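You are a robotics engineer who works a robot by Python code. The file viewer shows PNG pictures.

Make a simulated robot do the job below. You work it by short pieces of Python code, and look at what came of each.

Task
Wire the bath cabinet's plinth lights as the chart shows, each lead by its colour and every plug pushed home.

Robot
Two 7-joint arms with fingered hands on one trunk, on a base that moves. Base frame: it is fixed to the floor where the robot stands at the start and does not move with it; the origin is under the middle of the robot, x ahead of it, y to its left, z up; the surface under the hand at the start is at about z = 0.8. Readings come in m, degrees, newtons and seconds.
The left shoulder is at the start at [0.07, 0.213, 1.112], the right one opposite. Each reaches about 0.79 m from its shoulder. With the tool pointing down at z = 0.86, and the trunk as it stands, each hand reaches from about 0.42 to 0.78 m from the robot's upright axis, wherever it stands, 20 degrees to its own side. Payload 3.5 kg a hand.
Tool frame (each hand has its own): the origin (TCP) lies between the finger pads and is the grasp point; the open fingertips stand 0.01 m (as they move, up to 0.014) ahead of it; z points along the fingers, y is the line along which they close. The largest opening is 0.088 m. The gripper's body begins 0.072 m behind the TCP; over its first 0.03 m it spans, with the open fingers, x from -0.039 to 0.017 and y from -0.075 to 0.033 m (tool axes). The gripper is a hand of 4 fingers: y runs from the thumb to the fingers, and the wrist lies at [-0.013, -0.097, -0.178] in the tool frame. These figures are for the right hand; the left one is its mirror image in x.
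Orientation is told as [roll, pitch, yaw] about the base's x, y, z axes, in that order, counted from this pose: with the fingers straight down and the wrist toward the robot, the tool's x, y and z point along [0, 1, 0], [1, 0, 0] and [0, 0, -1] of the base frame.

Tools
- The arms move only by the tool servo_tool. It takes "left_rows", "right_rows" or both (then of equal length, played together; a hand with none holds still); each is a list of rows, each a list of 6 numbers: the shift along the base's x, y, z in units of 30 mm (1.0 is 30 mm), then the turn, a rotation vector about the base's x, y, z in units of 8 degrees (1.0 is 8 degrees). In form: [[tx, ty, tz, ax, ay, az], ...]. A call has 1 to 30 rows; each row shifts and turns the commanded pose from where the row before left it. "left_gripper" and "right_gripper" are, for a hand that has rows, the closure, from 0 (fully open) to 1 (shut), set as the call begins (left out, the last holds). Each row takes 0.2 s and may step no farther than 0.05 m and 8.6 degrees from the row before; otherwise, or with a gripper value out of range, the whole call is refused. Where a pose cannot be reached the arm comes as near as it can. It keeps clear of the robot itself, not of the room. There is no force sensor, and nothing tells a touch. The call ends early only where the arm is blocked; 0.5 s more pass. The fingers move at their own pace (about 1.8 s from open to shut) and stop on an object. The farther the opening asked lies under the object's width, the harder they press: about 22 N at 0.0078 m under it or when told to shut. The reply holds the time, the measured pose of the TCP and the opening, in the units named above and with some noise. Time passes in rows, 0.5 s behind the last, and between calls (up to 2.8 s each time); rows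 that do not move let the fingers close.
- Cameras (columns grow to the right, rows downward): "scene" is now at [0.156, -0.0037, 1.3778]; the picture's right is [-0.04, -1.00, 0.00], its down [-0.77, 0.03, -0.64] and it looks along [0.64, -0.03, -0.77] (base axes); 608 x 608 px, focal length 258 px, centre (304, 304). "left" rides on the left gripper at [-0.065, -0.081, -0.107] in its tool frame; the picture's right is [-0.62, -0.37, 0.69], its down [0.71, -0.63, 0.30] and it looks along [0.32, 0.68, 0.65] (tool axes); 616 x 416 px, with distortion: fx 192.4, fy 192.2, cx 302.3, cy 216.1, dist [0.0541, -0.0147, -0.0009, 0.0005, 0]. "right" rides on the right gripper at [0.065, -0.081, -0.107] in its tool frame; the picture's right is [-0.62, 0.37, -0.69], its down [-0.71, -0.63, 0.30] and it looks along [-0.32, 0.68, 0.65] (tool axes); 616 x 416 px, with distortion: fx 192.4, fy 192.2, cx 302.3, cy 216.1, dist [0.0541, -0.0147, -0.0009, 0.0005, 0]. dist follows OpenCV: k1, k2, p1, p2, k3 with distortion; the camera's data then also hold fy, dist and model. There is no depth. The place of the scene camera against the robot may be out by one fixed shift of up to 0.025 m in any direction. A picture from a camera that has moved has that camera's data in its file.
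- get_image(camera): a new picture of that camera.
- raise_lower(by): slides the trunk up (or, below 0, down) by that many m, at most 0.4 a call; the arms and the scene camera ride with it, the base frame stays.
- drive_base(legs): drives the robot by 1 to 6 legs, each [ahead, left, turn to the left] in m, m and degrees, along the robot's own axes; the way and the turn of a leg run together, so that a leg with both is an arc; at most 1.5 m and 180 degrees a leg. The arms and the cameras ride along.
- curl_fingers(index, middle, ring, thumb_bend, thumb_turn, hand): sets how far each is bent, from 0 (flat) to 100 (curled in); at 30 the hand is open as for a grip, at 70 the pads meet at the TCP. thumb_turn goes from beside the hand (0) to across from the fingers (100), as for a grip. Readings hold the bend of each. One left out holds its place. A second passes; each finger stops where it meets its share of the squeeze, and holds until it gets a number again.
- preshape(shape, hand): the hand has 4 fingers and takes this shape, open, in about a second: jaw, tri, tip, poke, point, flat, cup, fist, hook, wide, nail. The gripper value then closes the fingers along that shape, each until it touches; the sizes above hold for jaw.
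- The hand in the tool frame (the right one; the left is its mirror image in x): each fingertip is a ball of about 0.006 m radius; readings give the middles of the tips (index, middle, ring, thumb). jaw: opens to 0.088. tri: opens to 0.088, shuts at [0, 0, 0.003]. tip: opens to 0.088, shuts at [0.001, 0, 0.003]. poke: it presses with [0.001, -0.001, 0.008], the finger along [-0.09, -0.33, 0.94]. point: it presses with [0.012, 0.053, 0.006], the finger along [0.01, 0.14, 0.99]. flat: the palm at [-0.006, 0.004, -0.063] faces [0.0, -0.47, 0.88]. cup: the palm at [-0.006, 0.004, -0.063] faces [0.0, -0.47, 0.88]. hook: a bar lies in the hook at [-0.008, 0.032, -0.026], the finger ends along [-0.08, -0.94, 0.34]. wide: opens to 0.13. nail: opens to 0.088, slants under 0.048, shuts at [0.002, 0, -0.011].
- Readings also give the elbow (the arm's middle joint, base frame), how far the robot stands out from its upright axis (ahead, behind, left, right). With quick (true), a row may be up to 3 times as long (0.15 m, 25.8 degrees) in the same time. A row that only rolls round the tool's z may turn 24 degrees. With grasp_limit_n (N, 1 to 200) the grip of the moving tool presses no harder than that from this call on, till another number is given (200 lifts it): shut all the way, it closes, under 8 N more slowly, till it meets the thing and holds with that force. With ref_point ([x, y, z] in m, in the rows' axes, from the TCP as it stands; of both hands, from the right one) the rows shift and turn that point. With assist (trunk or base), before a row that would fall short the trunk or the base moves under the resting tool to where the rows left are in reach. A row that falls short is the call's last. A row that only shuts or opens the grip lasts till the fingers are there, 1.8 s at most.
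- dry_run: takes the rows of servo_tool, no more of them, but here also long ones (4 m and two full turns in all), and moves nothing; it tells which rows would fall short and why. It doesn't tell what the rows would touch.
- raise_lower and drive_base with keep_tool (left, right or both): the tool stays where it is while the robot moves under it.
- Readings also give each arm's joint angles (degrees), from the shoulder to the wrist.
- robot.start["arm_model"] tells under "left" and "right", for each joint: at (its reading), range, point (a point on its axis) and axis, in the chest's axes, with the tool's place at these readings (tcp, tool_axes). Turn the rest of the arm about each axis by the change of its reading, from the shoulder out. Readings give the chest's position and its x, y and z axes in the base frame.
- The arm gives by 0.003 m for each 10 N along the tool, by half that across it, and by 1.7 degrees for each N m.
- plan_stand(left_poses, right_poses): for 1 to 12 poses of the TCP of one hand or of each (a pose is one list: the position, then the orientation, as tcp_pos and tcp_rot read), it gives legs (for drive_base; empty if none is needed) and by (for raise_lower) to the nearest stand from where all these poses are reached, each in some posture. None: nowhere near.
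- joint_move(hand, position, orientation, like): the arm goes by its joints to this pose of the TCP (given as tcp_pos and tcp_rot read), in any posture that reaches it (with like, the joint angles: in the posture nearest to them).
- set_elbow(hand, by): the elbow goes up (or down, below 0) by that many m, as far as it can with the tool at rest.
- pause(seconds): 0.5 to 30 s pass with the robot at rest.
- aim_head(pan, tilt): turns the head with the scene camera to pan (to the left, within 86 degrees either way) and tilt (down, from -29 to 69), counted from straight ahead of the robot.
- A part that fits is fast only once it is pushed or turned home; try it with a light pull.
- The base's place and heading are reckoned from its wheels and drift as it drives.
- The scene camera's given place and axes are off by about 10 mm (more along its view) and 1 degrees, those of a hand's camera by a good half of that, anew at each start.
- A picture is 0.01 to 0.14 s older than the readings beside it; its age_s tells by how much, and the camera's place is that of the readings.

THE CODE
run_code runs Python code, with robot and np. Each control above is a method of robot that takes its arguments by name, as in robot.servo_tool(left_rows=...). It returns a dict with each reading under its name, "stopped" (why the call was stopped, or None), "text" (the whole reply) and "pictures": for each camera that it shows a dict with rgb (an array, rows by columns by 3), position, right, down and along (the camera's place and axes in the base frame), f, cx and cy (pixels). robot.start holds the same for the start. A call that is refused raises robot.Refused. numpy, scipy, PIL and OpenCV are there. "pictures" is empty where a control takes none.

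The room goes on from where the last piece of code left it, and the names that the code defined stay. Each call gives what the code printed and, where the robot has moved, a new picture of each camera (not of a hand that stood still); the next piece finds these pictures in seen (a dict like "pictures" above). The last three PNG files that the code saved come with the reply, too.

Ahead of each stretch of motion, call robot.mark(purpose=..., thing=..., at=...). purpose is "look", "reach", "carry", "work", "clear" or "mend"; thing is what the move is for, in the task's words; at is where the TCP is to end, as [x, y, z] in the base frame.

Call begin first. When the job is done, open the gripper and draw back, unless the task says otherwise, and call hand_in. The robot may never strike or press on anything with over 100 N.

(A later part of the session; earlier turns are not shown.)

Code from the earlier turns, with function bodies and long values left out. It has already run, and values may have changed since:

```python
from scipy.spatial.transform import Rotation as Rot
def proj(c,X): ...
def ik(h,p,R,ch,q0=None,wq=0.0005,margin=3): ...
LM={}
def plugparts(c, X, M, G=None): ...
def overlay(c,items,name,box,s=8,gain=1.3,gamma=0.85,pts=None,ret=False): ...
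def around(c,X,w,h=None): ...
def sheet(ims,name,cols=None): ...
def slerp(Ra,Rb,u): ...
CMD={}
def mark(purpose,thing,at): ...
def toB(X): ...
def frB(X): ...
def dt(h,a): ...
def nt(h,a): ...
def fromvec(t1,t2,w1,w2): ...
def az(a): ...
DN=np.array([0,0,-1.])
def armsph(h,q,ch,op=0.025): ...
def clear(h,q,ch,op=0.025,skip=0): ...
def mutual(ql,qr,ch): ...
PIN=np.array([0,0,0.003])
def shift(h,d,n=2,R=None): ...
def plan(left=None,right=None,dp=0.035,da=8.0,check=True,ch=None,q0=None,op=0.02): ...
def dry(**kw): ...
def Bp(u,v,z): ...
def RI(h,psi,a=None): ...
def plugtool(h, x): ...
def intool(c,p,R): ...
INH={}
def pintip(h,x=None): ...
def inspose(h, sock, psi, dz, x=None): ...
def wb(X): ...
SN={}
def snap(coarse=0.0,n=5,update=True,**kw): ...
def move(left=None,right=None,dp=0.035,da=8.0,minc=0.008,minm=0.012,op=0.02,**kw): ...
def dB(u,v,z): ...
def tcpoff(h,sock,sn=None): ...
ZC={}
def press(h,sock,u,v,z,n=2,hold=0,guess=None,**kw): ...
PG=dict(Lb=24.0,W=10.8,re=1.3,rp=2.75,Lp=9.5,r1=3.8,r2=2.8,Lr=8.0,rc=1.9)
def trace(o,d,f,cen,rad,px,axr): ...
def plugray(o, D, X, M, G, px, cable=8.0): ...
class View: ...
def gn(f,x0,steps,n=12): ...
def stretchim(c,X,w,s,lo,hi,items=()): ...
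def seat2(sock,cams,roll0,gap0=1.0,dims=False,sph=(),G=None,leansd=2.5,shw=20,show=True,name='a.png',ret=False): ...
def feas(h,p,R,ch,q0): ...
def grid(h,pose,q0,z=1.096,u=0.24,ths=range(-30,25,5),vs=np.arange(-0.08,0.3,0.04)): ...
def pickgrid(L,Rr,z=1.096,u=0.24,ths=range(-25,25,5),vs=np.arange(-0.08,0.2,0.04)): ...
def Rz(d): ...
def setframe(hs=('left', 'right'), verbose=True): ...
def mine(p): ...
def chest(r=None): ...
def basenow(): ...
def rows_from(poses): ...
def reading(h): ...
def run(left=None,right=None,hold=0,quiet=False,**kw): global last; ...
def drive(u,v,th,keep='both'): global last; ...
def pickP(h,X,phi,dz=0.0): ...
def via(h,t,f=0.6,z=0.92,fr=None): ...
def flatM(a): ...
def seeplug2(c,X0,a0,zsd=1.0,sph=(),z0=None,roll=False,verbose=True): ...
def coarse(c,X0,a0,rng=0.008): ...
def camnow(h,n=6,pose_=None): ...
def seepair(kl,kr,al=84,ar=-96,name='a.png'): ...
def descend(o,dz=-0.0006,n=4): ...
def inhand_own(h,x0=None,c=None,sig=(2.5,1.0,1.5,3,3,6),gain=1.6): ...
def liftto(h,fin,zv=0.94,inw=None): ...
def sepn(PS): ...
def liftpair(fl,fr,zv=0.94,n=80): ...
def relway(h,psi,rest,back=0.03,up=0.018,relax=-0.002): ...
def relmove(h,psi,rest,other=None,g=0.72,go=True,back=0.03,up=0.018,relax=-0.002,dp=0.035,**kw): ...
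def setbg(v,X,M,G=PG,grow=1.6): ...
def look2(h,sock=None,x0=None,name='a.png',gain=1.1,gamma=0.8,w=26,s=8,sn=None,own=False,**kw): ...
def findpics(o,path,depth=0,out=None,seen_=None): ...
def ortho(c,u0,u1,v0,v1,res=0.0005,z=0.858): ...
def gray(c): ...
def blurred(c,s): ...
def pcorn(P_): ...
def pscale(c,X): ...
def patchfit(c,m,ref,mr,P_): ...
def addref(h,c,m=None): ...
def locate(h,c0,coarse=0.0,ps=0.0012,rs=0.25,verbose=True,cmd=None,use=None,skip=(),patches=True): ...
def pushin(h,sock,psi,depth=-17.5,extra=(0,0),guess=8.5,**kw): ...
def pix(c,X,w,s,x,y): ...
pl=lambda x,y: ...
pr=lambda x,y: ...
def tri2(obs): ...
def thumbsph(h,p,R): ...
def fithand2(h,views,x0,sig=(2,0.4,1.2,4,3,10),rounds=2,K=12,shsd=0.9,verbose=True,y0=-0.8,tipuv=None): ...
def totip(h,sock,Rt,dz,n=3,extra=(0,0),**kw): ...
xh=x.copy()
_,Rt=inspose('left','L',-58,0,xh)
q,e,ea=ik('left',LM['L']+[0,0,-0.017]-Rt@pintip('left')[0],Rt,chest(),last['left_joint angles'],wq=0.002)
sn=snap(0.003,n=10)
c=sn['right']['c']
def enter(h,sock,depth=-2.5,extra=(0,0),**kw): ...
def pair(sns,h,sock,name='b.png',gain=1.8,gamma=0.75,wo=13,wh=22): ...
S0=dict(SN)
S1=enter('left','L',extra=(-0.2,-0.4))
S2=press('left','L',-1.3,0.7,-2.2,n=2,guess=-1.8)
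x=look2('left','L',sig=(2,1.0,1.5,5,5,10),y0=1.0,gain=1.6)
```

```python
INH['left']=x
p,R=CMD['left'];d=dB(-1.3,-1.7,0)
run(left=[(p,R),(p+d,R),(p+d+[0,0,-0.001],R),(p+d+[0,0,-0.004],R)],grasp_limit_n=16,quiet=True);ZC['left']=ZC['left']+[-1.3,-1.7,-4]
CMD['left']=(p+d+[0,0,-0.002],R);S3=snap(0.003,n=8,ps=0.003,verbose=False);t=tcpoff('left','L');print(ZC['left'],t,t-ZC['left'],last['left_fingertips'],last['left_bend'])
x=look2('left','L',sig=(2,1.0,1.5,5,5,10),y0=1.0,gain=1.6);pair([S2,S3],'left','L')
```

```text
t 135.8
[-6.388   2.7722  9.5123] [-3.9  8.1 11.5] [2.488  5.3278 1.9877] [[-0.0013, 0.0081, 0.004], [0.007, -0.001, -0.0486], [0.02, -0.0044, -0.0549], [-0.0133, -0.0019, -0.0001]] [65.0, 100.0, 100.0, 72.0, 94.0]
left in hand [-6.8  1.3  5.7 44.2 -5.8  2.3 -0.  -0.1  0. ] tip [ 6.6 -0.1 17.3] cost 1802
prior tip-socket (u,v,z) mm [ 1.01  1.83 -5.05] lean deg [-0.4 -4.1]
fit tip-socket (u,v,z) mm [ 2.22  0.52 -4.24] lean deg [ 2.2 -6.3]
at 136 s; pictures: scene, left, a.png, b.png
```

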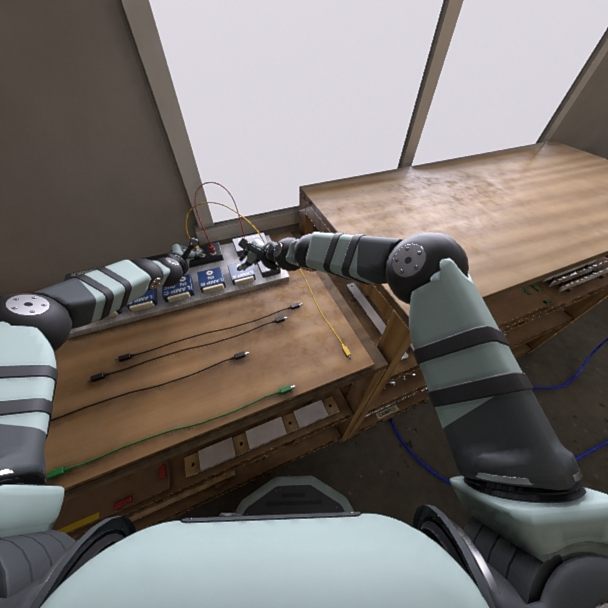

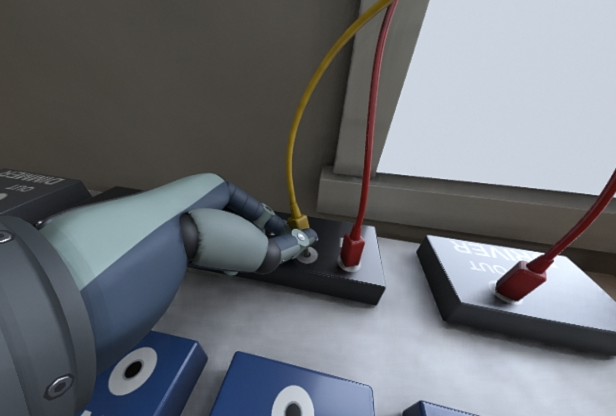

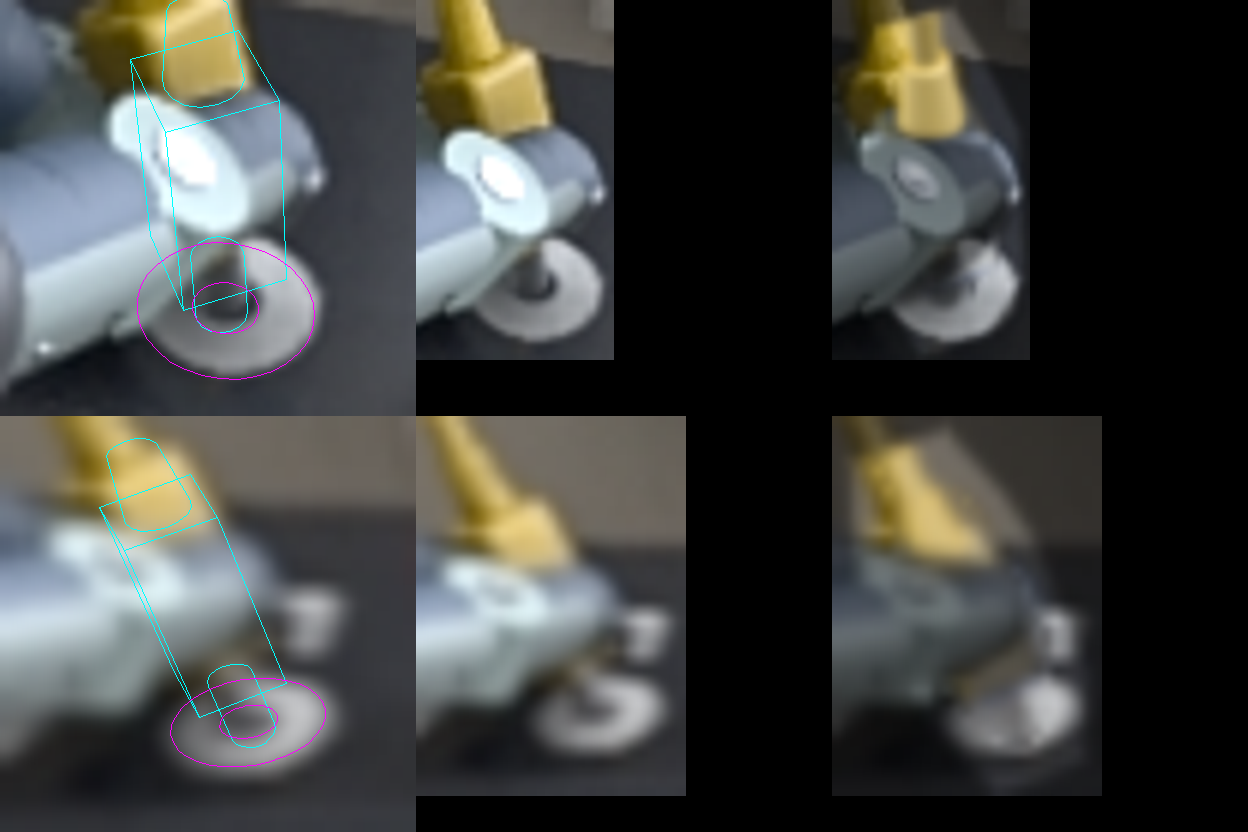

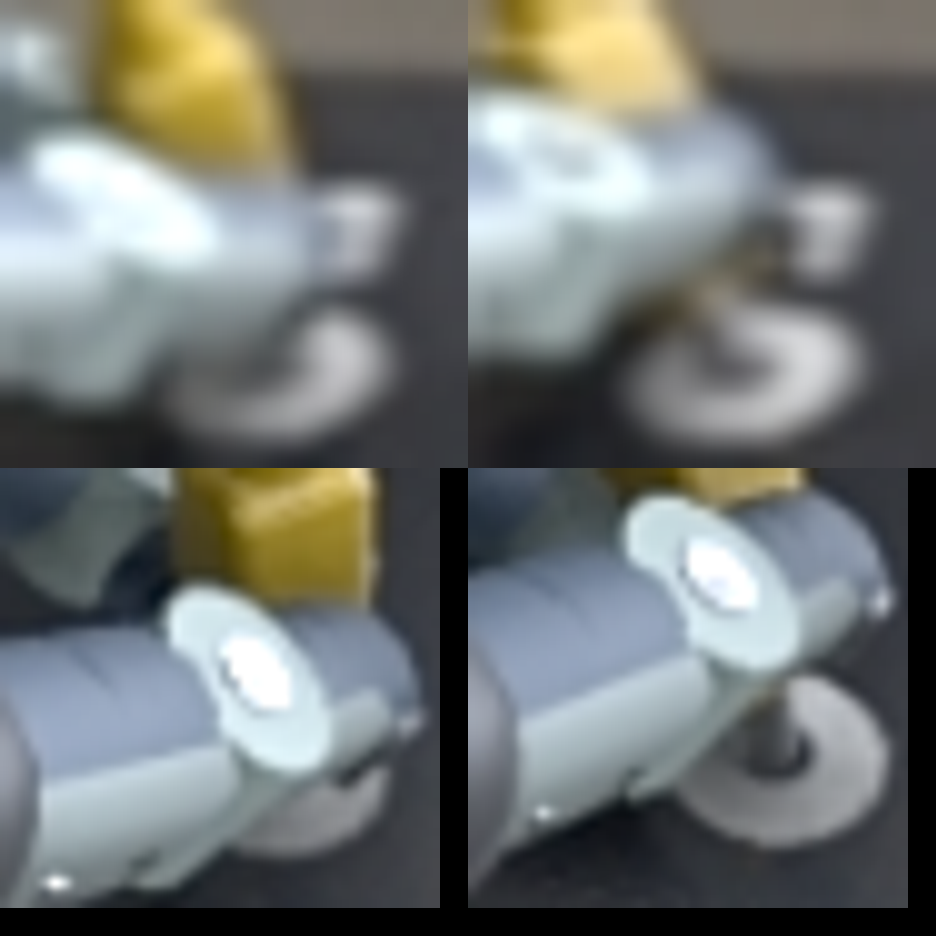

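```python
HL=(Bp(0.90,-0.055,0.925),RI('left',-88));HRt=(Bp(0.90,-0.058,0.958),RI('right',88));HR0=(Bp(0.90,-0.115,0.958),RI('right',88))
ch=chest();ql,e,ea=ik('left',*HL,ch,last['left_joint angles'],wq=0.002)
for P_ in(HR0,HRt):
    qr,e2,ea2=ik('right',*P_,ch,last['right_joint angles'],wq=0.002);print(ql.round(),qr.round(),e,e2,mutual(ql,qr,ch))
    A,ra=armsph('left',ql,ch);B,rb=armsph('right',qr,ch);Dm=np.linalg.norm(A[:,None]-B[None],axis=2)-ra[:,None]-rb[None];print(Dm[9:,9:].min().round(3))
p,R=CMD['left'];mark('mend','yellow plug for hub L',p+dB(-4,-2,28))
run(left=[(p,R)]+[(p+dB(*d),R) for d in((0,0,3),(0,0,8),(-1,-1,16),(-4,-2,28))],grasp_limit_n=9)
sn=snap(0.006,n=8,ps=0.003);print(last['left_fingertips'],last['left_bend'])
ims=[overlay(sn[k]['c'],[],'',around(sn[k]['c'],CMD['left'][0],w),s,gain=1.5,gamma=0.8,ret=True) for k,w,s in(('left',45,7),('right',28,11))]
sheet(ims,'a.png')
```

```text
[113.  53.  50.  98.  13.  11.  -9.] [105.  -4.  42.  47.  -9. -25.   8.] 6.619929068994262e-06 8.193812304649944e-06 0.053
0.091
[113.  53.  50.  98.  13.  11.  -9.] [105. -11.  43.  45.  -6. -22.  11.] 6.619929068994262e-06 9.263774576224435e-06 0.01
0.037
left cmd B [ 1.0617 -0.0293  0.8975] read-cmd [-3.1 -3.1 -3.8] rot [-0.1  0.1 -0.4] tips [[-1.3, 8.1, 4.0], [-6.0, -9.3, 2.5]] q [96, 33, 56, 62, 15, 23, 8]
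right cmd B [ 0.9054 -0.135   0.9274] read-cmd [ 0.4 -0.2 -1.4] rot [ 0.  -0.2  0. ] tips [[-0.2, 17.9, 2.5], [0.4, -19.6, 2.7]] q [109, -3, 41, 64, 3, 1, 18]
t 137.3
left loc d [-2.1 -4.3 -2.1] [-0.03  0.03 -0.36] sd [0.12 0.14 0.28] Ci B drivern+1 dimmern-1 rms 0.05
right loc d [-0.3 -0.6  0. ] [ 0.03 -0.04  0.01] sd [0.25 0.19 0.4 ] Co Ci B h2 h1 L dt cot cit bt bn-1 bn+1 cin-1 cin+1 dn-1 dn+1 drivern-1 rms 0.03
[[-0.0013, 0.0081, 0.004], [0.0072, -0.0017, -0.0485], [0.0205, -0.004, -0.0533], [-0.006, -0.0093, 0.0025]] [66.0, 100.0, 100.0, 68.0, 98.0]
at 138 s; pictures: scene, left, a.png
```

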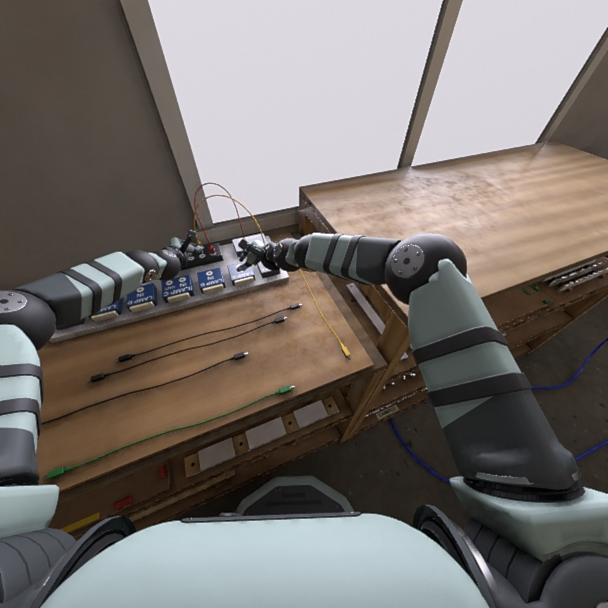

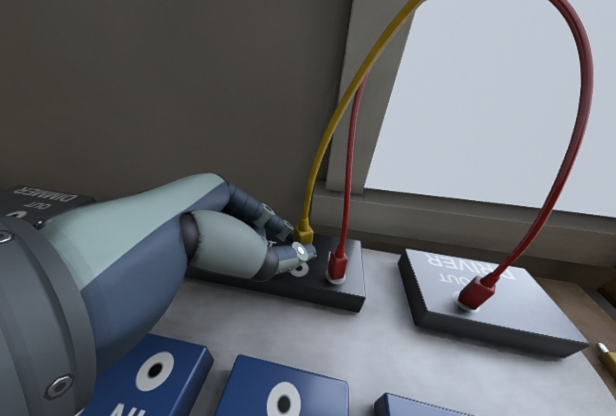

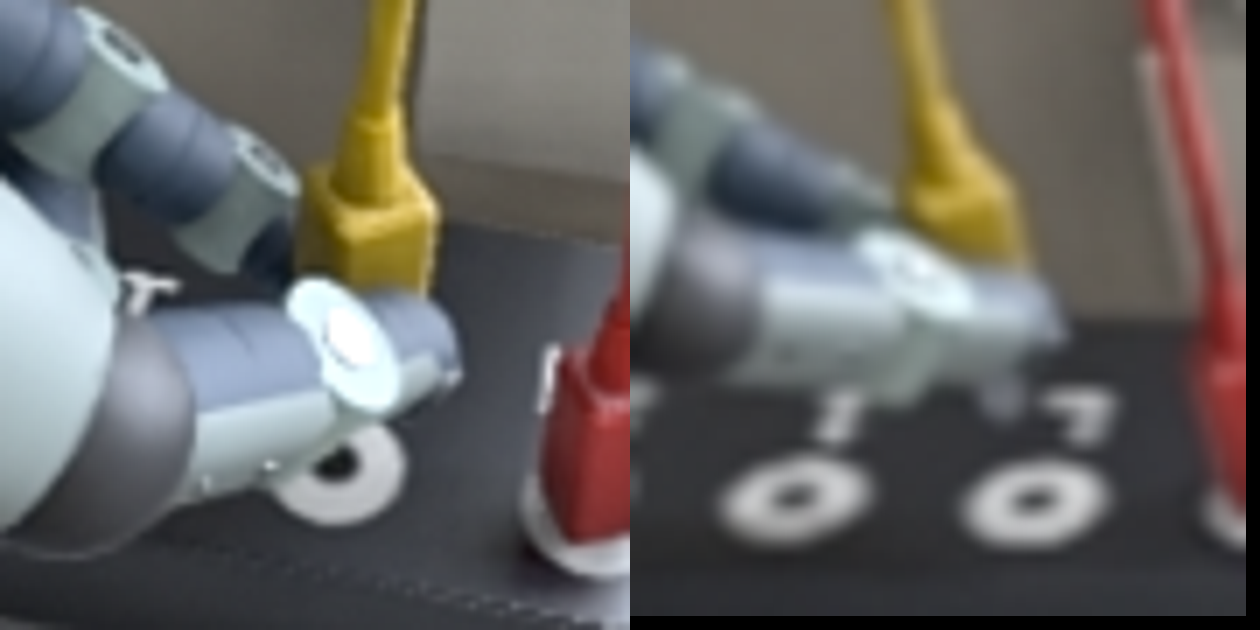

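```python
INH['left']=np.array([-5.5,1.0,3.8,36,-6,0.])
_,Rl=inspose('left','L',-88,0,np.array([-5.5,1,3.8,39,-3,0.]));HL=(Bp(0.895,-0.052,0.925),Rl);HR0=(Bp(0.895,-0.115,0.958),RI('right',88))
mark('mend','yellow plug for hub L',HL[0])
p,R=CMD['left']
if move(left=[(p+dB(-45,-2,24),slerp(R,Rl,0.25)),HL],right=[HR0]):
    sn=snap(0.006,n=8);x=look2('left',sig=(2,1.0,1.5,5,5,10),y0=0.5,gain=1.2)
```

```text
left rows 6 ikerr [0.    0.001] clear (0.036, 'mods', 7, 1) end (0.062, 'mods', 7) q [110, 56, 51, 101, 7, 14, -13] min [96, 33, 51, 60, 7, 14, -13] max [110, 56, 56, 101, 15, 23, 8]
right rows 6 ikerr [0.    0.001] clear (0.069, 'mods', 7, 1) end (0.094, 'mods', 7) q [105, -3, 41, 50, -9, -23, 8] min [105, -3, 41, 50, -9, -23, 8] max [109, -2, 41, 63, 3, 0, 18]
mutual (0.056, 6)
every row is in reach
left cmd B [ 0.895 -0.052  0.925] read-cmd [1.9 0.1 0.4] rot [-0.3  0.3  0.1] tips [[-1.3, 8.1, 4.0], [-7.3, -9.0, 1.9]] q [112, 56, 48, 101, 6, 14, -12]
right cmd B [ 0.895 -0.115  0.958] read-cmd [ 0.8 -0.5 -0.8] rot [-0.   0.1  0. ] tips [[-0.2, 17.9, 2.5], [0.4, -19.6, 2.7]] q [106, -3, 41, 50, -9, -23, 9]
t 139.7
left loc d [ 2.2 -0.6  1. ] [-0.14  0.03  0.07] sd [0.97 0.69 1.04] A at an+1 doorln-1 rms 0.1
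right loc d [ 0.5 -1.1 -0.2] [-0.08  0.09 -0.15] sd [0.5  0.21 0.83] B DIMMER R DIM h3 h2 h1 L bt dimmert bn-1 dimmern-1 hubn-1 rms 0.06
left in hand [-5.5  1.1  4.1 38.4 -4.1  2.4  0.  -0.6  0.5] tip [10.  -0.1 16.1] cost 3721
at 140 s; pictures: scene, right, left, a.png
```

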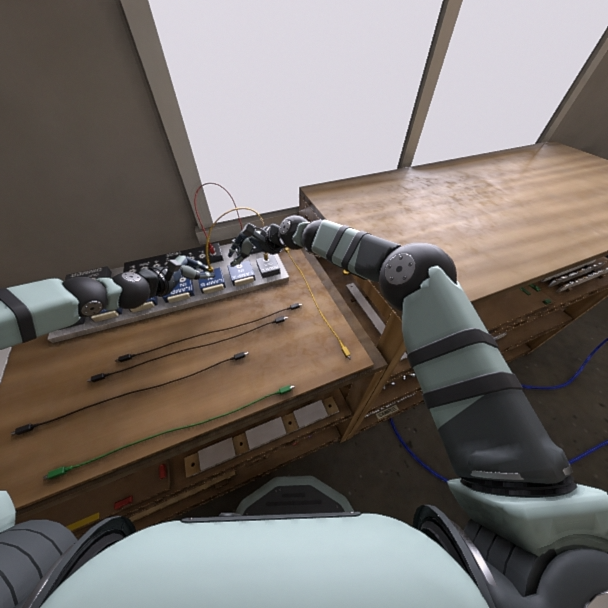

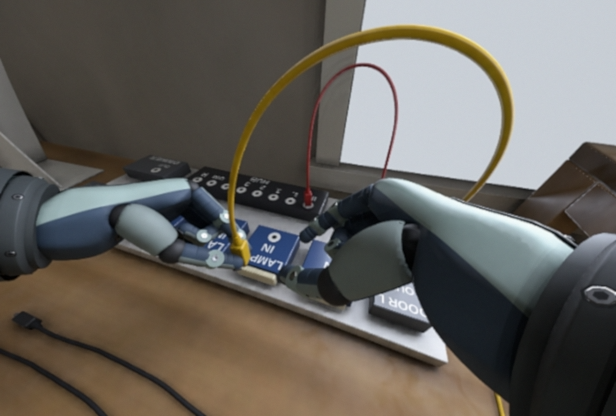

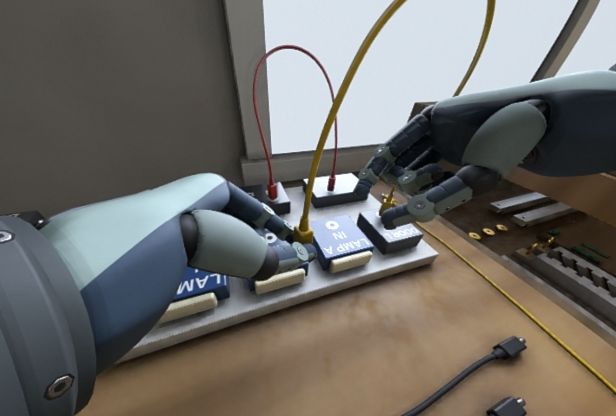

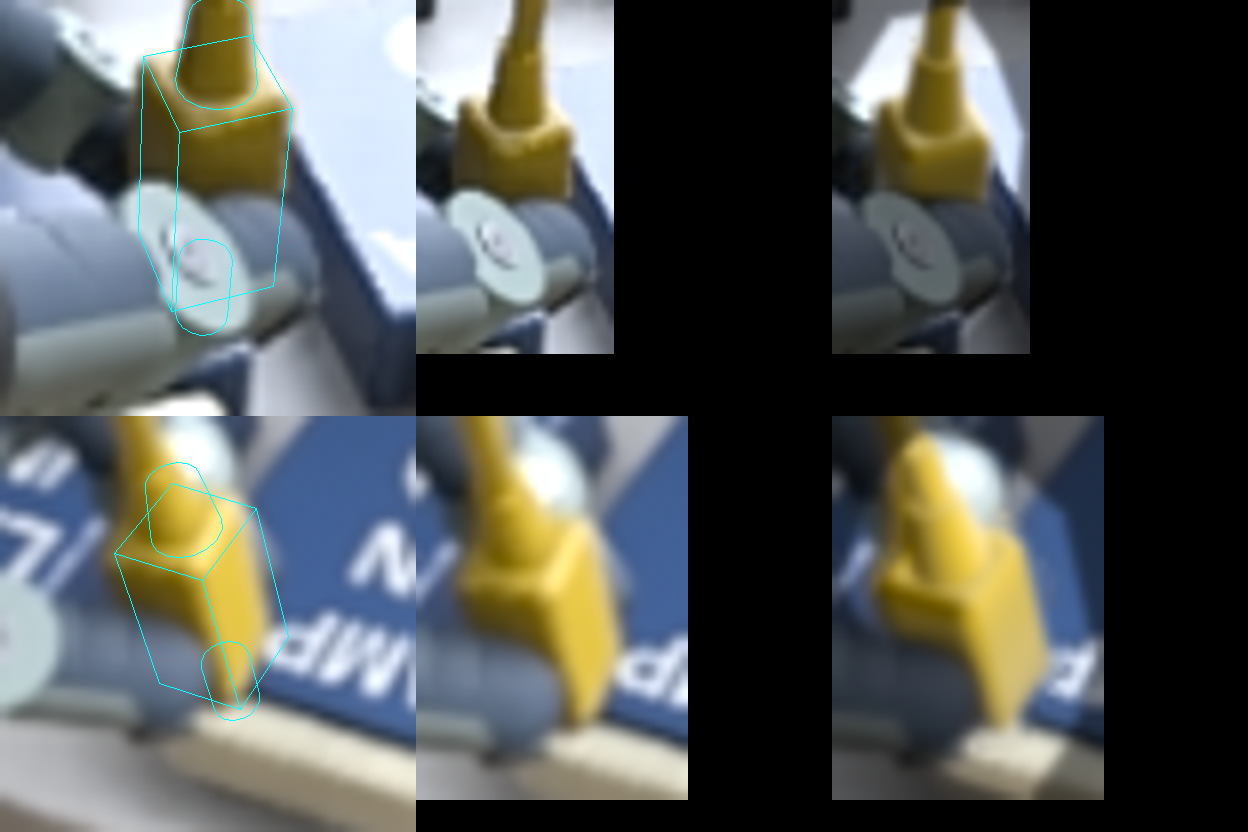

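```python
x=look2('left',x0=x,sig=(2,0.8,1.5,5,5,10),y0=0.3,gain=1.2,shsd=4,rounds=4)
INH['left']=x
pL,RL=CMD['left'];X,M=plugtool('left',x);Xw=pL+RL@X;Mw=RL@M;G0=Xw-Mw[:,0]*0.030
ims=[overlay(SN[k]['c'],[proj(SN[k]['c'],np.array([Xw,Xw-Mw[:,0]*0.045]))],'',around(SN[k]['c'],G0,45),7,gain=1.2,pts=[proj(SN[k]['c'],G0)],ret=True) for k in('left','right')]
sheet(ims,'b.png');print(toB(G0),toB(Mw[:,0]))
```

```text
left in hand [-5.5  1.   4.6 40.3 -3.4  1.6  0.  -1.   0.3] tip [ 9.2  0.  16.8] cost 3665
[ 0.8987 -0.0586  0.9598] [-0.0063 -0.0256 -0.9997]
at 140 s; pictures: a.png, b.png
```

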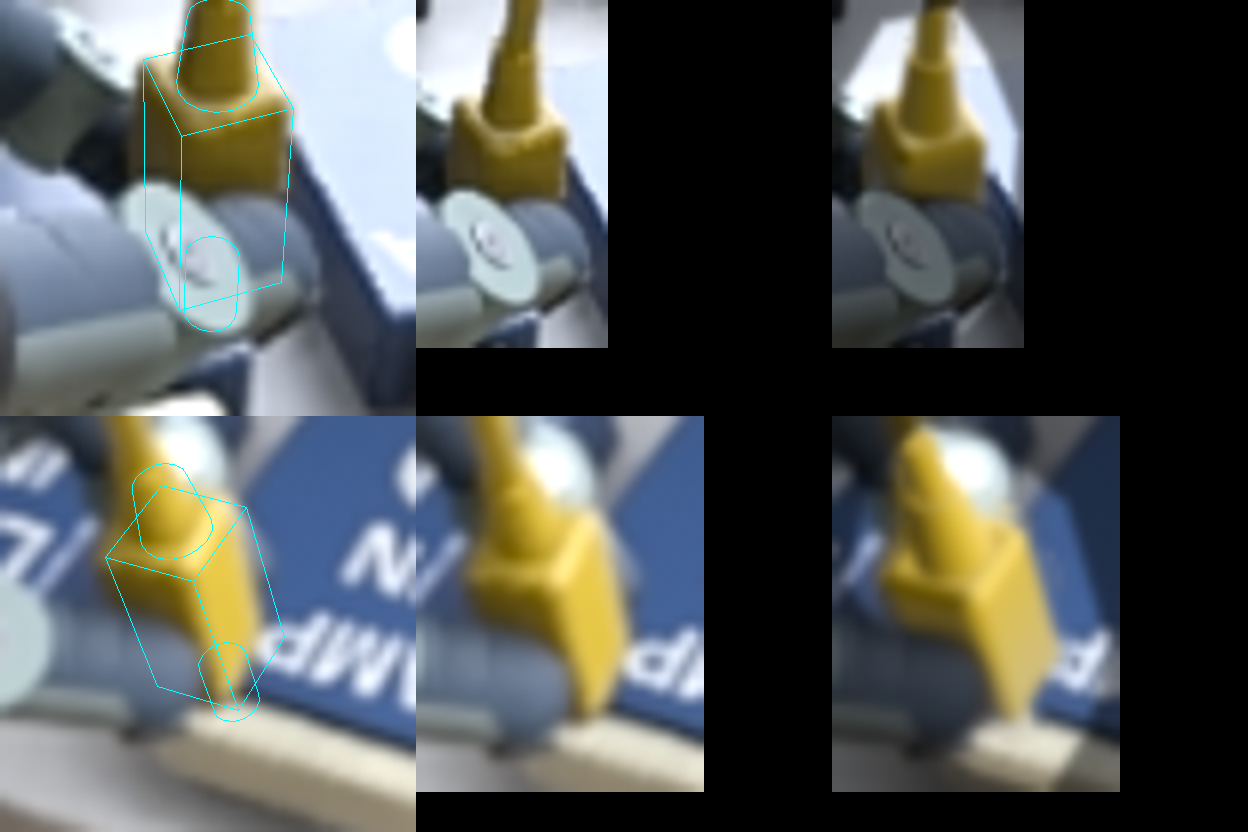

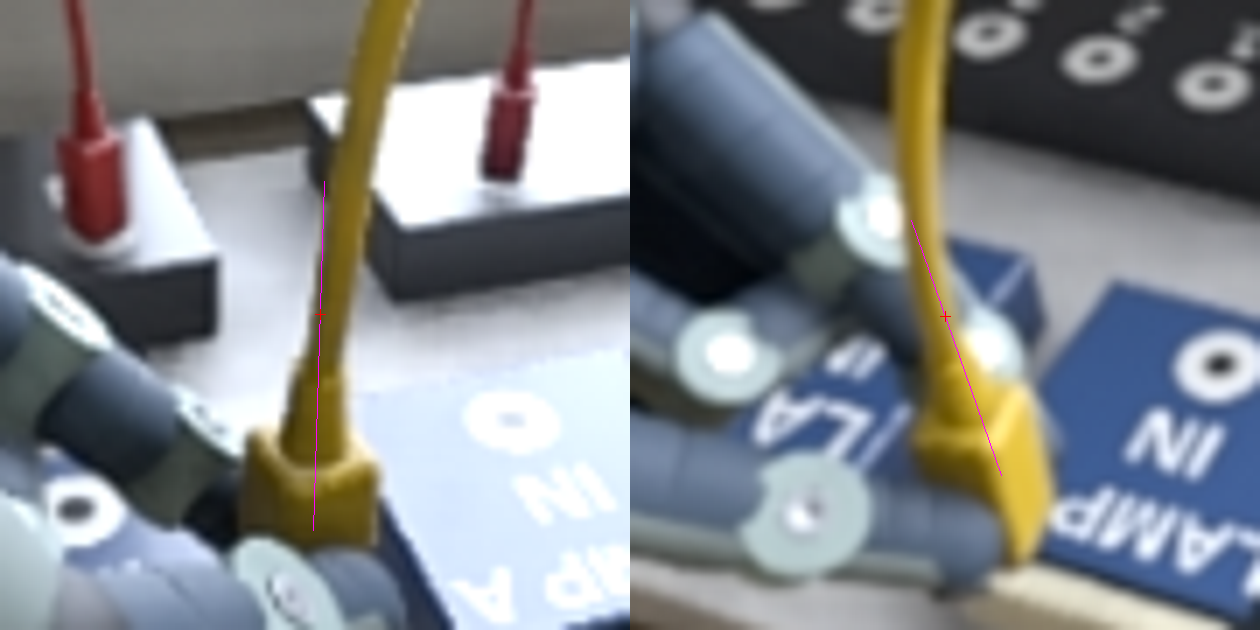

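```python
Gt=G0+dB(0.8,1.2,0);Rr=CMD['right'][1];pt=Gt-Rr@PIN
mark('mend','yellow lead',pt)
if move(right=[(pt,Rr)],minm=0.0,dp=0.025):
    sn=snap(0.003,n=8)
    pr_=CMD['right'][0]+CMD['right'][1]@PIN;tips=[CMD['right'][0]+CMD['right'][1]@np.array(last['right_fingertips'][i]) for i in(0,3)]
    ims=[overlay(SN[k]['c'],[proj(SN[k]['c'],np.array([pr_-[0,0,.02],pr_+[0,0,.02]])),proj(SN[k]['c'],np.array(tips))],'',around(SN[k]['c'],pr_,45),7,gain=1.2,pts=[proj(SN[k]['c'],pr_)],ret=True) for k in('left','right')]
    sheet(ims,'b.png')
```

```text
right rows 4 ikerr [0. 0.] clear (0.095, 'mods', 7, 1) end (0.097, 'mods', 7) q [105, -11, 42, 45, -6, -22, 11] min [105, -11, 41, 45, -9, -24, 9] max [105, -3, 42, 49, -6, -22, 11]
mutual (0.013, 4)
every row is in reach
left cmd B [ 0.8972 -0.0526  0.926 ] read-cmd [ 0.1  0.6 -0.9] rot [-0.2  0.3 -0. ] tips [[-1.3, 8.1, 4.0], [-4.3, -8.9, 3.9]] q [112, 55, 48, 101, 6, 13, -12]
right cmd B [ 0.8995 -0.0596  0.9618] read-cmd [ 1.5  1.7 -1.1] rot [0.1 0.  0.1] tips [[-0.2, 17.9, 2.5], [0.4, -19.6, 2.7]] q [105, -11, 42, 45, -6, -22, 12]
t 141.9
left loc d [0.1 0.2 0.1] [-0.02 -0.    0.01] sd [0.78 0.72 0.87] at an+1 doorln-1 rms 0.03
right loc d [ 1.6  0.6 -0.1] [ 0.06 -0.03  0.02] sd [0.6  0.3  0.67] DOORR DIMMER R DIM h4 h3 h2 h1 rt h4t h1t an-1 hubn-1 rms 0.11
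at 142 s; pictures: scene, right, b.png
```

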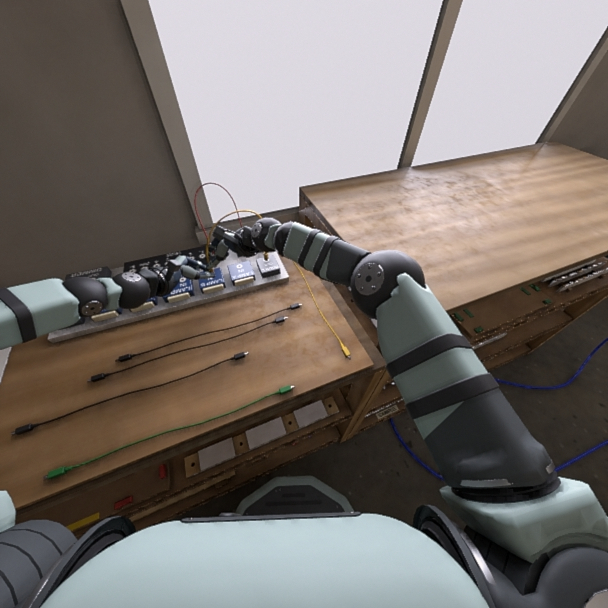

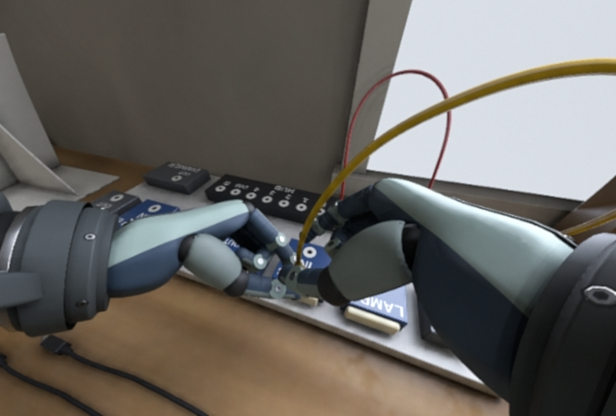

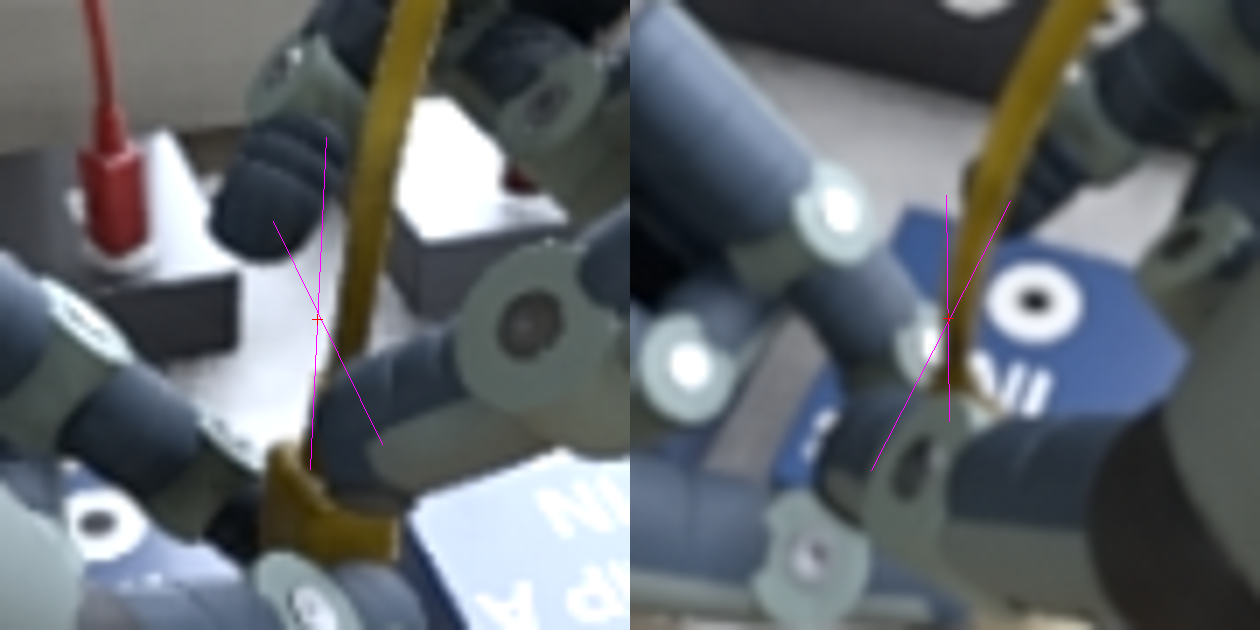

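```python
run(right=shift('right',dB(-0.5,-0.6,0),1),hold=4,right_gripper=1.0,grasp_limit_n=8)
sn=snap(0.002,n=8);print(last['right_width'],last['right_bend'])
pr_=CMD['right'][0]+CMD['right'][1]@PIN
sheet([overlay(SN[k]['c'],[],'',around(SN[k]['c'],pr_,45),7,gain=1.4,ret=True) for k in('left','right')],'b.png')
```

```text
left cmd B [ 0.8973 -0.0525  0.9261] read-cmd [ 0.1  0.5 -1.3] rot [-0.2  0.3  0. ] tips [[-1.3, 8.1, 4.0], [-4.6, -9.6, 3.1]] q [112, 55, 48, 101, 6, 13, -12]
right cmd B [ 0.9006 -0.0596  0.9617] read-cmd [-1.4  0.7 -0.2] rot [0.  0.1 0.1] tips [[1.5, 3.2, 3.6], [1.6, -8.5, 2.8]] q [105, -10, 42, 46, -6, -22, 12]
t 144.4
left loc d [ 0.1  0.1 -0.3] [-0.    0.06  0.04] sd [0.72 0.6  0.81] A at an+1 doorln-1 rms 0.09
right loc d [-0.3 -0.1 -0.2] [0.03 0.09 0.04] sd [0.5  0.27 0.64] DOORR DIMMER R DIM h4 h3 h2 h1 h4t h1t lt an-1 dimmern-1 rms 0.08
0.0 [69.0, 99.0, 100.0, 70.0, 100.0]
at 144 s; pictures: scene, right, b.png
```

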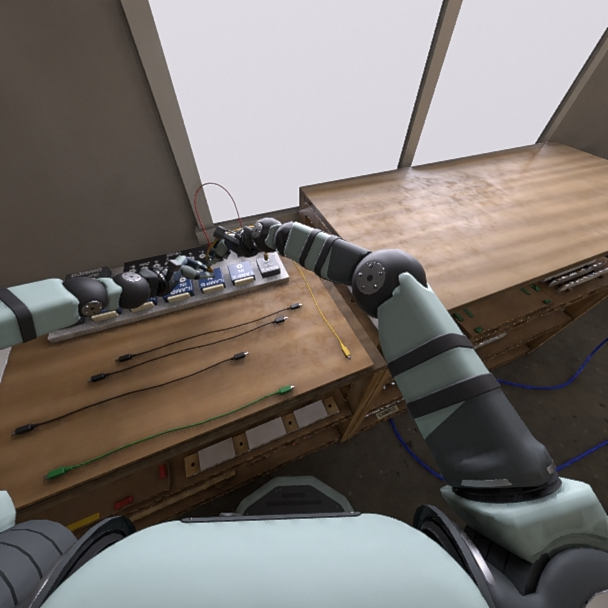

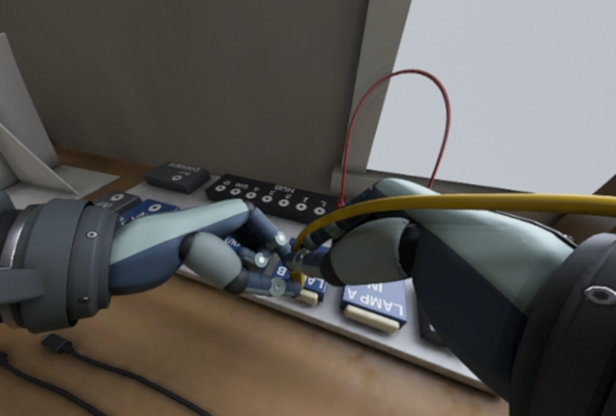

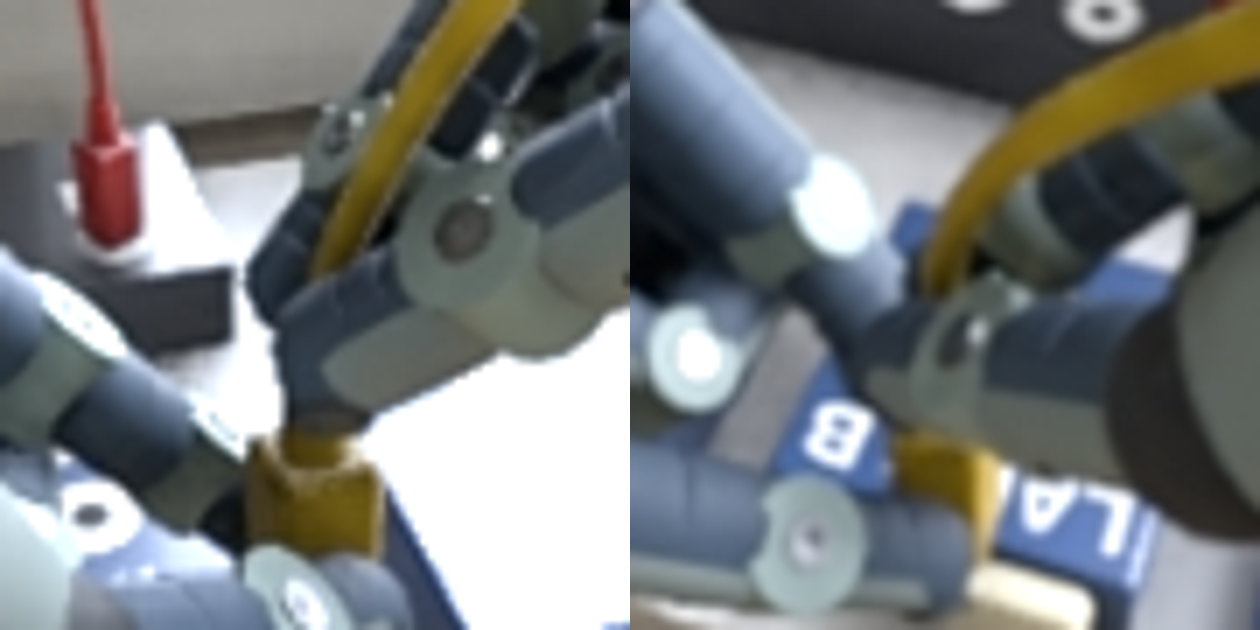

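```python
run(left=shift('left',[0,0,0],1),hold=1,left_gripper=0.72)
sn=snap(0.002,n=8)
pl_=CMD['left'][0]+[0,0,0.012]
sheet([overlay(SN[k]['c'],[],'',around(SN[k]['c'],pl_,45),7,gain=1.4,ret=True) for k in('left','right')],'b.png')
```

```text
left cmd B [ 0.8974 -0.0524  0.9258] read-cmd [-0.1  0.6 -0.6] rot [-0.2  0.2 -0. ] tips [[0.7, 18.9, 4.1], [-0.8, -19.5, 3.0]] q [112, 55, 48, 101, 6, 13, -12]
right cmd B [ 0.9003 -0.0597  0.9615] read-cmd [-1.   0.8 -0.4] rot [ 0.  -0.   0.1] tips [[0.9, 4.1, 4.4], [0.2, -7.2, 2.5]] q [105, -11, 42, 46, -6, -22, 12]
t 146.1
left loc d [0.1 0.  0.2] [-0.04  0.02  0.01] sd [0.71 0.59 0.79] A at an+1 doorln-1 rms 0.06
right loc d [ 0.   0.1 -0.3] [-0.   -0.01 -0.01] sd [0.51 0.28 0.66] DOORR DIMMER R DIM h4 h3 h2 h1 L h4t h3t h1t an-1 hubn-1 rms 0.08
at 146 s; pictures: scene, left, b.png
```

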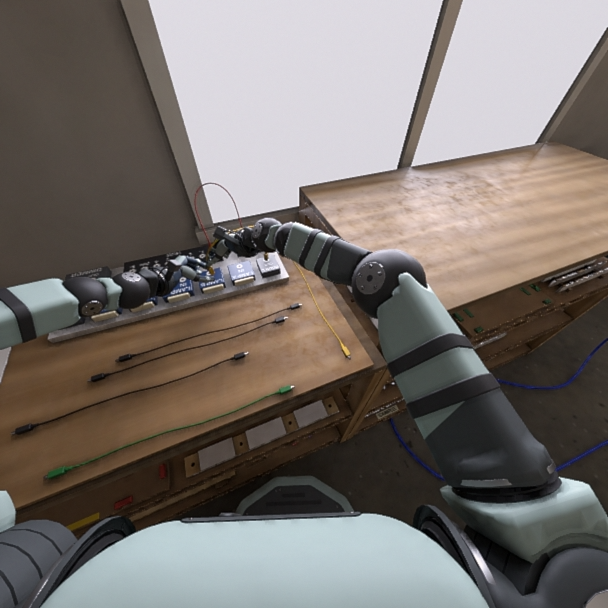

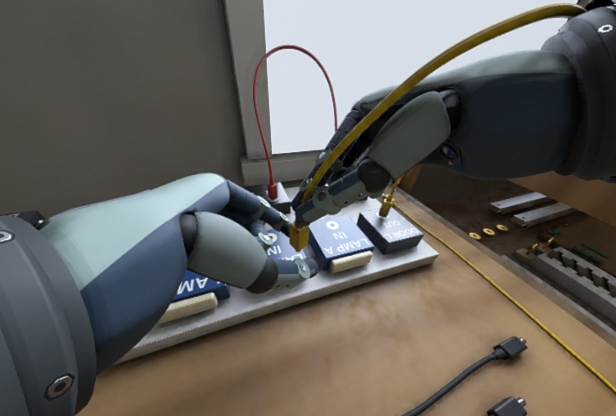

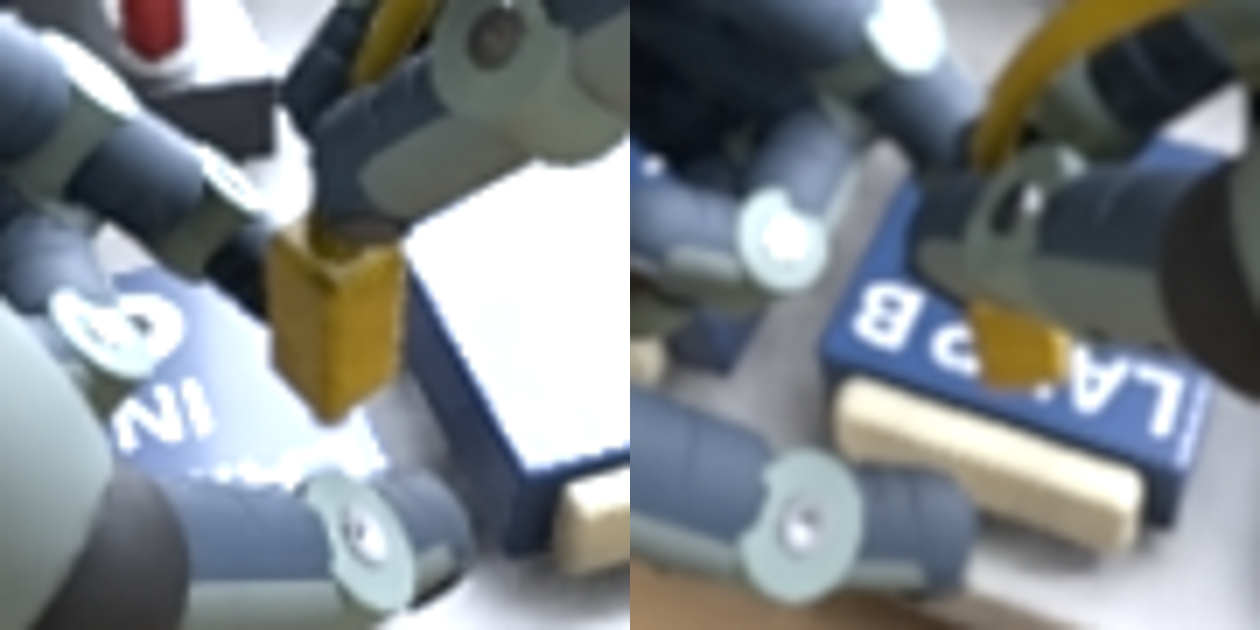

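```python
def fitfree(cams,X0,M0,sph,sig=(5,5,3,15,15,30),K=12,shsd=1.5,rounds=3,x0=None):
    sig=np.array(sig,float);x=np.zeros(6+2*(len(cams)-1));
    if x0 is not None: x[:6]=x0
    un=lambda x:(X0+frB(x[:3])/1000,Rot.from_rotvec(frB(np.radians([x[3],x[4],0]))).as_matrix()@M0@Rot.from_euler('X',x[5],degrees=True).as_matrix())
    for it in range(rounds):
        X,M=un(x);pts=np.array([X+M@[i,j,k] for i,w in((-0.012,.006),(0.012,.006),(0.0225,.003),(-0.018,.003)) for j in(-w,w) for k in(-w,w)]);Vs=[]
        for c in cams: v=View(c,pts,6,sph);setbg(v,X,M,grow=[3,2,1.4,1.4][it]);Vs.append(v)
        def f(x):
            X,M=un(x);sh=np.r_[0,0,x[6:]].reshape(-1,2)
            return np.concatenate([v.model(X,M,PG,None,s_,0.75) for v,s_ in zip(Vs,sh)]+[x[:6]/sig*K*0.5]+[s_*v.mm*K/shsd for v,s_ in zip(Vs,sh)])
        x,r,sd=gn(f,x,np.r_[0.2,0.2,0.2,0.6,0.6,1.2,[0.12]*(len(x)-6)],n=20)
    return x,un(x),r@r,Vs
pR,RR=CMD['right'];sp=[(a+RR@[0,0.003,0],r_) for a,r_ in thumbsph('right',pR,RR)[:5]]
cams=[SN['left']['c'],SN['right']['c']];best=[]
for x0 in([8,3,1,0,-15,25],[8,3,1,0,-15,-25],[5,2,1,0,-8,30]):
    o=fitfree(cams,Xw,Mw,sp,x0=x0);print(o[0].round(1),round(o[2]));best.append(o)
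o=min(best,key=lambda o:o[2]);X,M=o[1];print(toB(X),toB(M.T))
sheet(sum([[overlay(c,[plugparts(c,X,M)],'',around(c,X,26),8,gain=1.3,ret=True)]+v.show() for c,v in zip(cams,o[3])],[]),'a.png',3)
```

```text
[ 6.   2.5  1.7  0.1 -5.5 66.   0.4  0. ] 1721
[  5.5   2.6   2.2   0.   -5.7 -22.2   0.6  -0.1] 1658
[ 5.8  2.5  1.9  0.1 -5.4 65.   0.5  0.1] 1740
[ 0.904  -0.0567  0.932 ] [[ 0.0922 -0.0252 -0.9954]
 [ 0.9193  0.3863  0.0754]
 [ 0.3827 -0.922   0.0588]]
at 146 s; pictures: a.png
```

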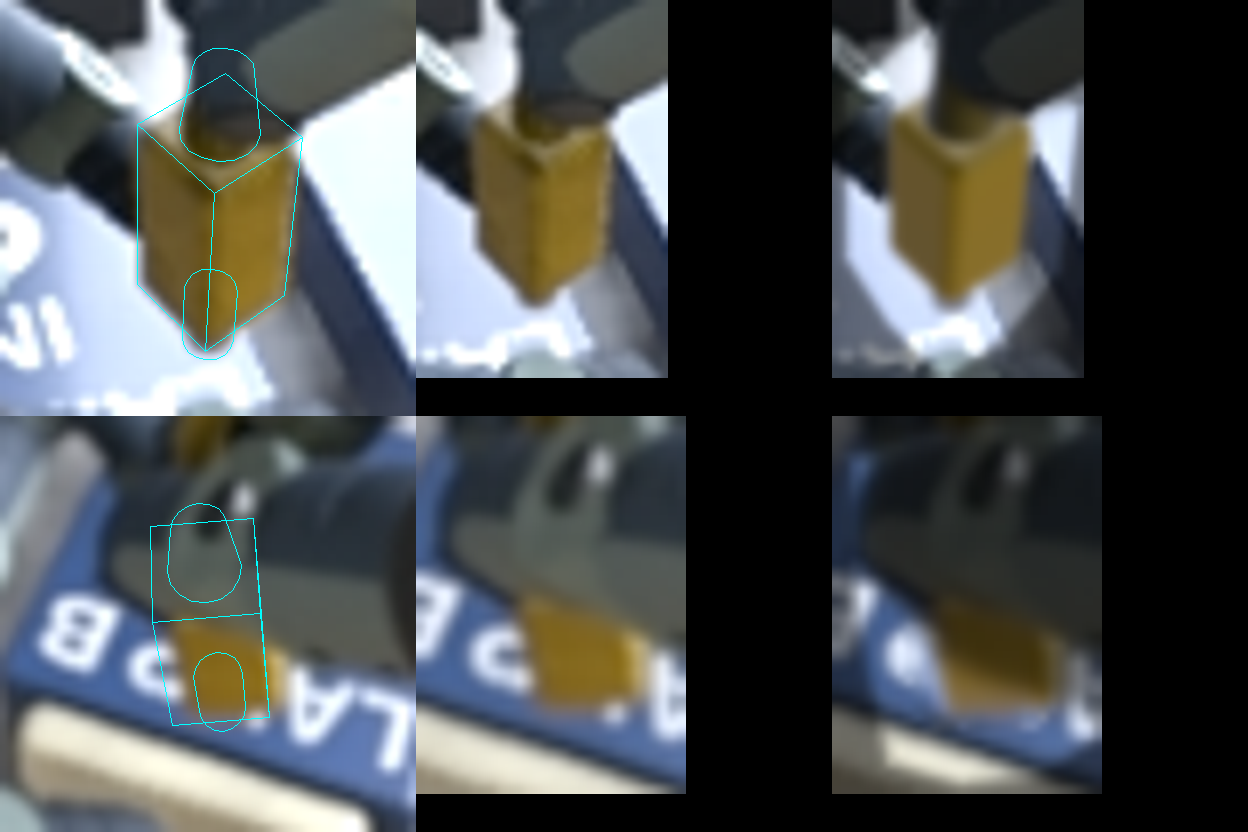

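```python
Xp=X+dB(-0.8,0,-0.5);ax=M[:,0]
n_=az(-76-6.4);n_=n_-ax*(n_@ax);n_/=np.linalg.norm(n_);axm=ax*0.5+DN*0.5;axm/=np.linalg.norm(axm);n_=n_-axm*(n_@axm);n_/=np.linalg.norm(n_)
Rl=fromvec(dt('left',43),nt('left',43),axm,n_);pt=Xp-ax*0.0048-Rl@(PIN+[0,-0.0006,0])
print(toB(pt-CMD['left'][0])*1000)
ch=chest();ql,e,ea=ik('left',pt,Rl,ch,last['left_joint angles'],wq=0.002);A,ra=armsph('left',ql,ch);B,rb=armsph('right',np.array(last['right_joint angles']),ch,0.002);Dm=np.linalg.norm(A[:,None]-B[None],axis=2)-ra[:,None]-rb[None];print(Dm.min().round(3),Dm[9:,9:].min().round(3))
PS=plan(left=[(pt,Rl)],da=5)
if dry(**PS) and Dm[9:,9:].min()>0.004:
    mark('mend','yellow plug for hub L',pt);run(**PS)
    sn=snap(0.002,n=8);pl_=CMD['left'][0]+CMD['left'][1]@PIN;tips=[CMD['left'][0]+CMD['left'][1]@np.array(last['left_fingertips'][i]) for i in(0,3)]
    Xi,Mi=plugtool('left',[4.8,-0.6,0,43,2,-9]);Xi=CMD['left'][0]+CMD['left'][1]@Xi;Mi=CMD['left'][1]@Mi
    sheet([overlay(SN[k]['c'],[plugparts(SN[k]['c'],Xi,Mi),proj(SN[k]['c'],np.array(tips))],'',around(SN[k]['c'],pl_,40),8,gain=1.4,ret=True) for k in('left','right')],'b.png')
```

```text
[ 5.3076 -1.9174 12.2967]
0.006 0.019
left rows 4 ikerr [0.    0.001] clear (0.064, 'mods', 7, 1) end (0.075, 'mods', 7) q [116, 51, 50, 104, 19, 27, 2] min [112, 51, 48, 100, 6, 13, -11] max [116, 55, 50, 104, 19, 27, 2]
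mutual (-0.0, 4)
every row is in reach
left cmd B [ 0.9027 -0.0543  0.9383] read-cmd [-3.4  1.2 -2.3] rot [-0.1 -0.1 -0.3] tips [[0.7, 18.9, 4.1], [-0.8, -19.5, 3.0]] q [116, 51, 49, 106, 19, 28, 2]
right cmd B [ 0.9004 -0.0596  0.9612] read-cmd [-1.   0.7 -0. ] rot [ 0.  -0.   0.1] tips [[0.9, 4.1, 4.4], [0.2, -7.2, 2.5]] q [105, -11, 42, 46, -6, -22, 12]
t 147.4
left loc d [-1.7 -0.5 -0.8] [ 0.01  0.09 -0.11] sd [0.94 0.7  1.07] lt an+1 rms 0.1
right loc d [ 0.2 -0.1  0. ] [ 0.01 -0.   -0.01] sd [0.54 0.33 0.73] DIMMER R h3 h2 h1 L h4t h1t an-1 hubn-1 rms 0.06
at 147 s; pictures: scene, left, b.png
```

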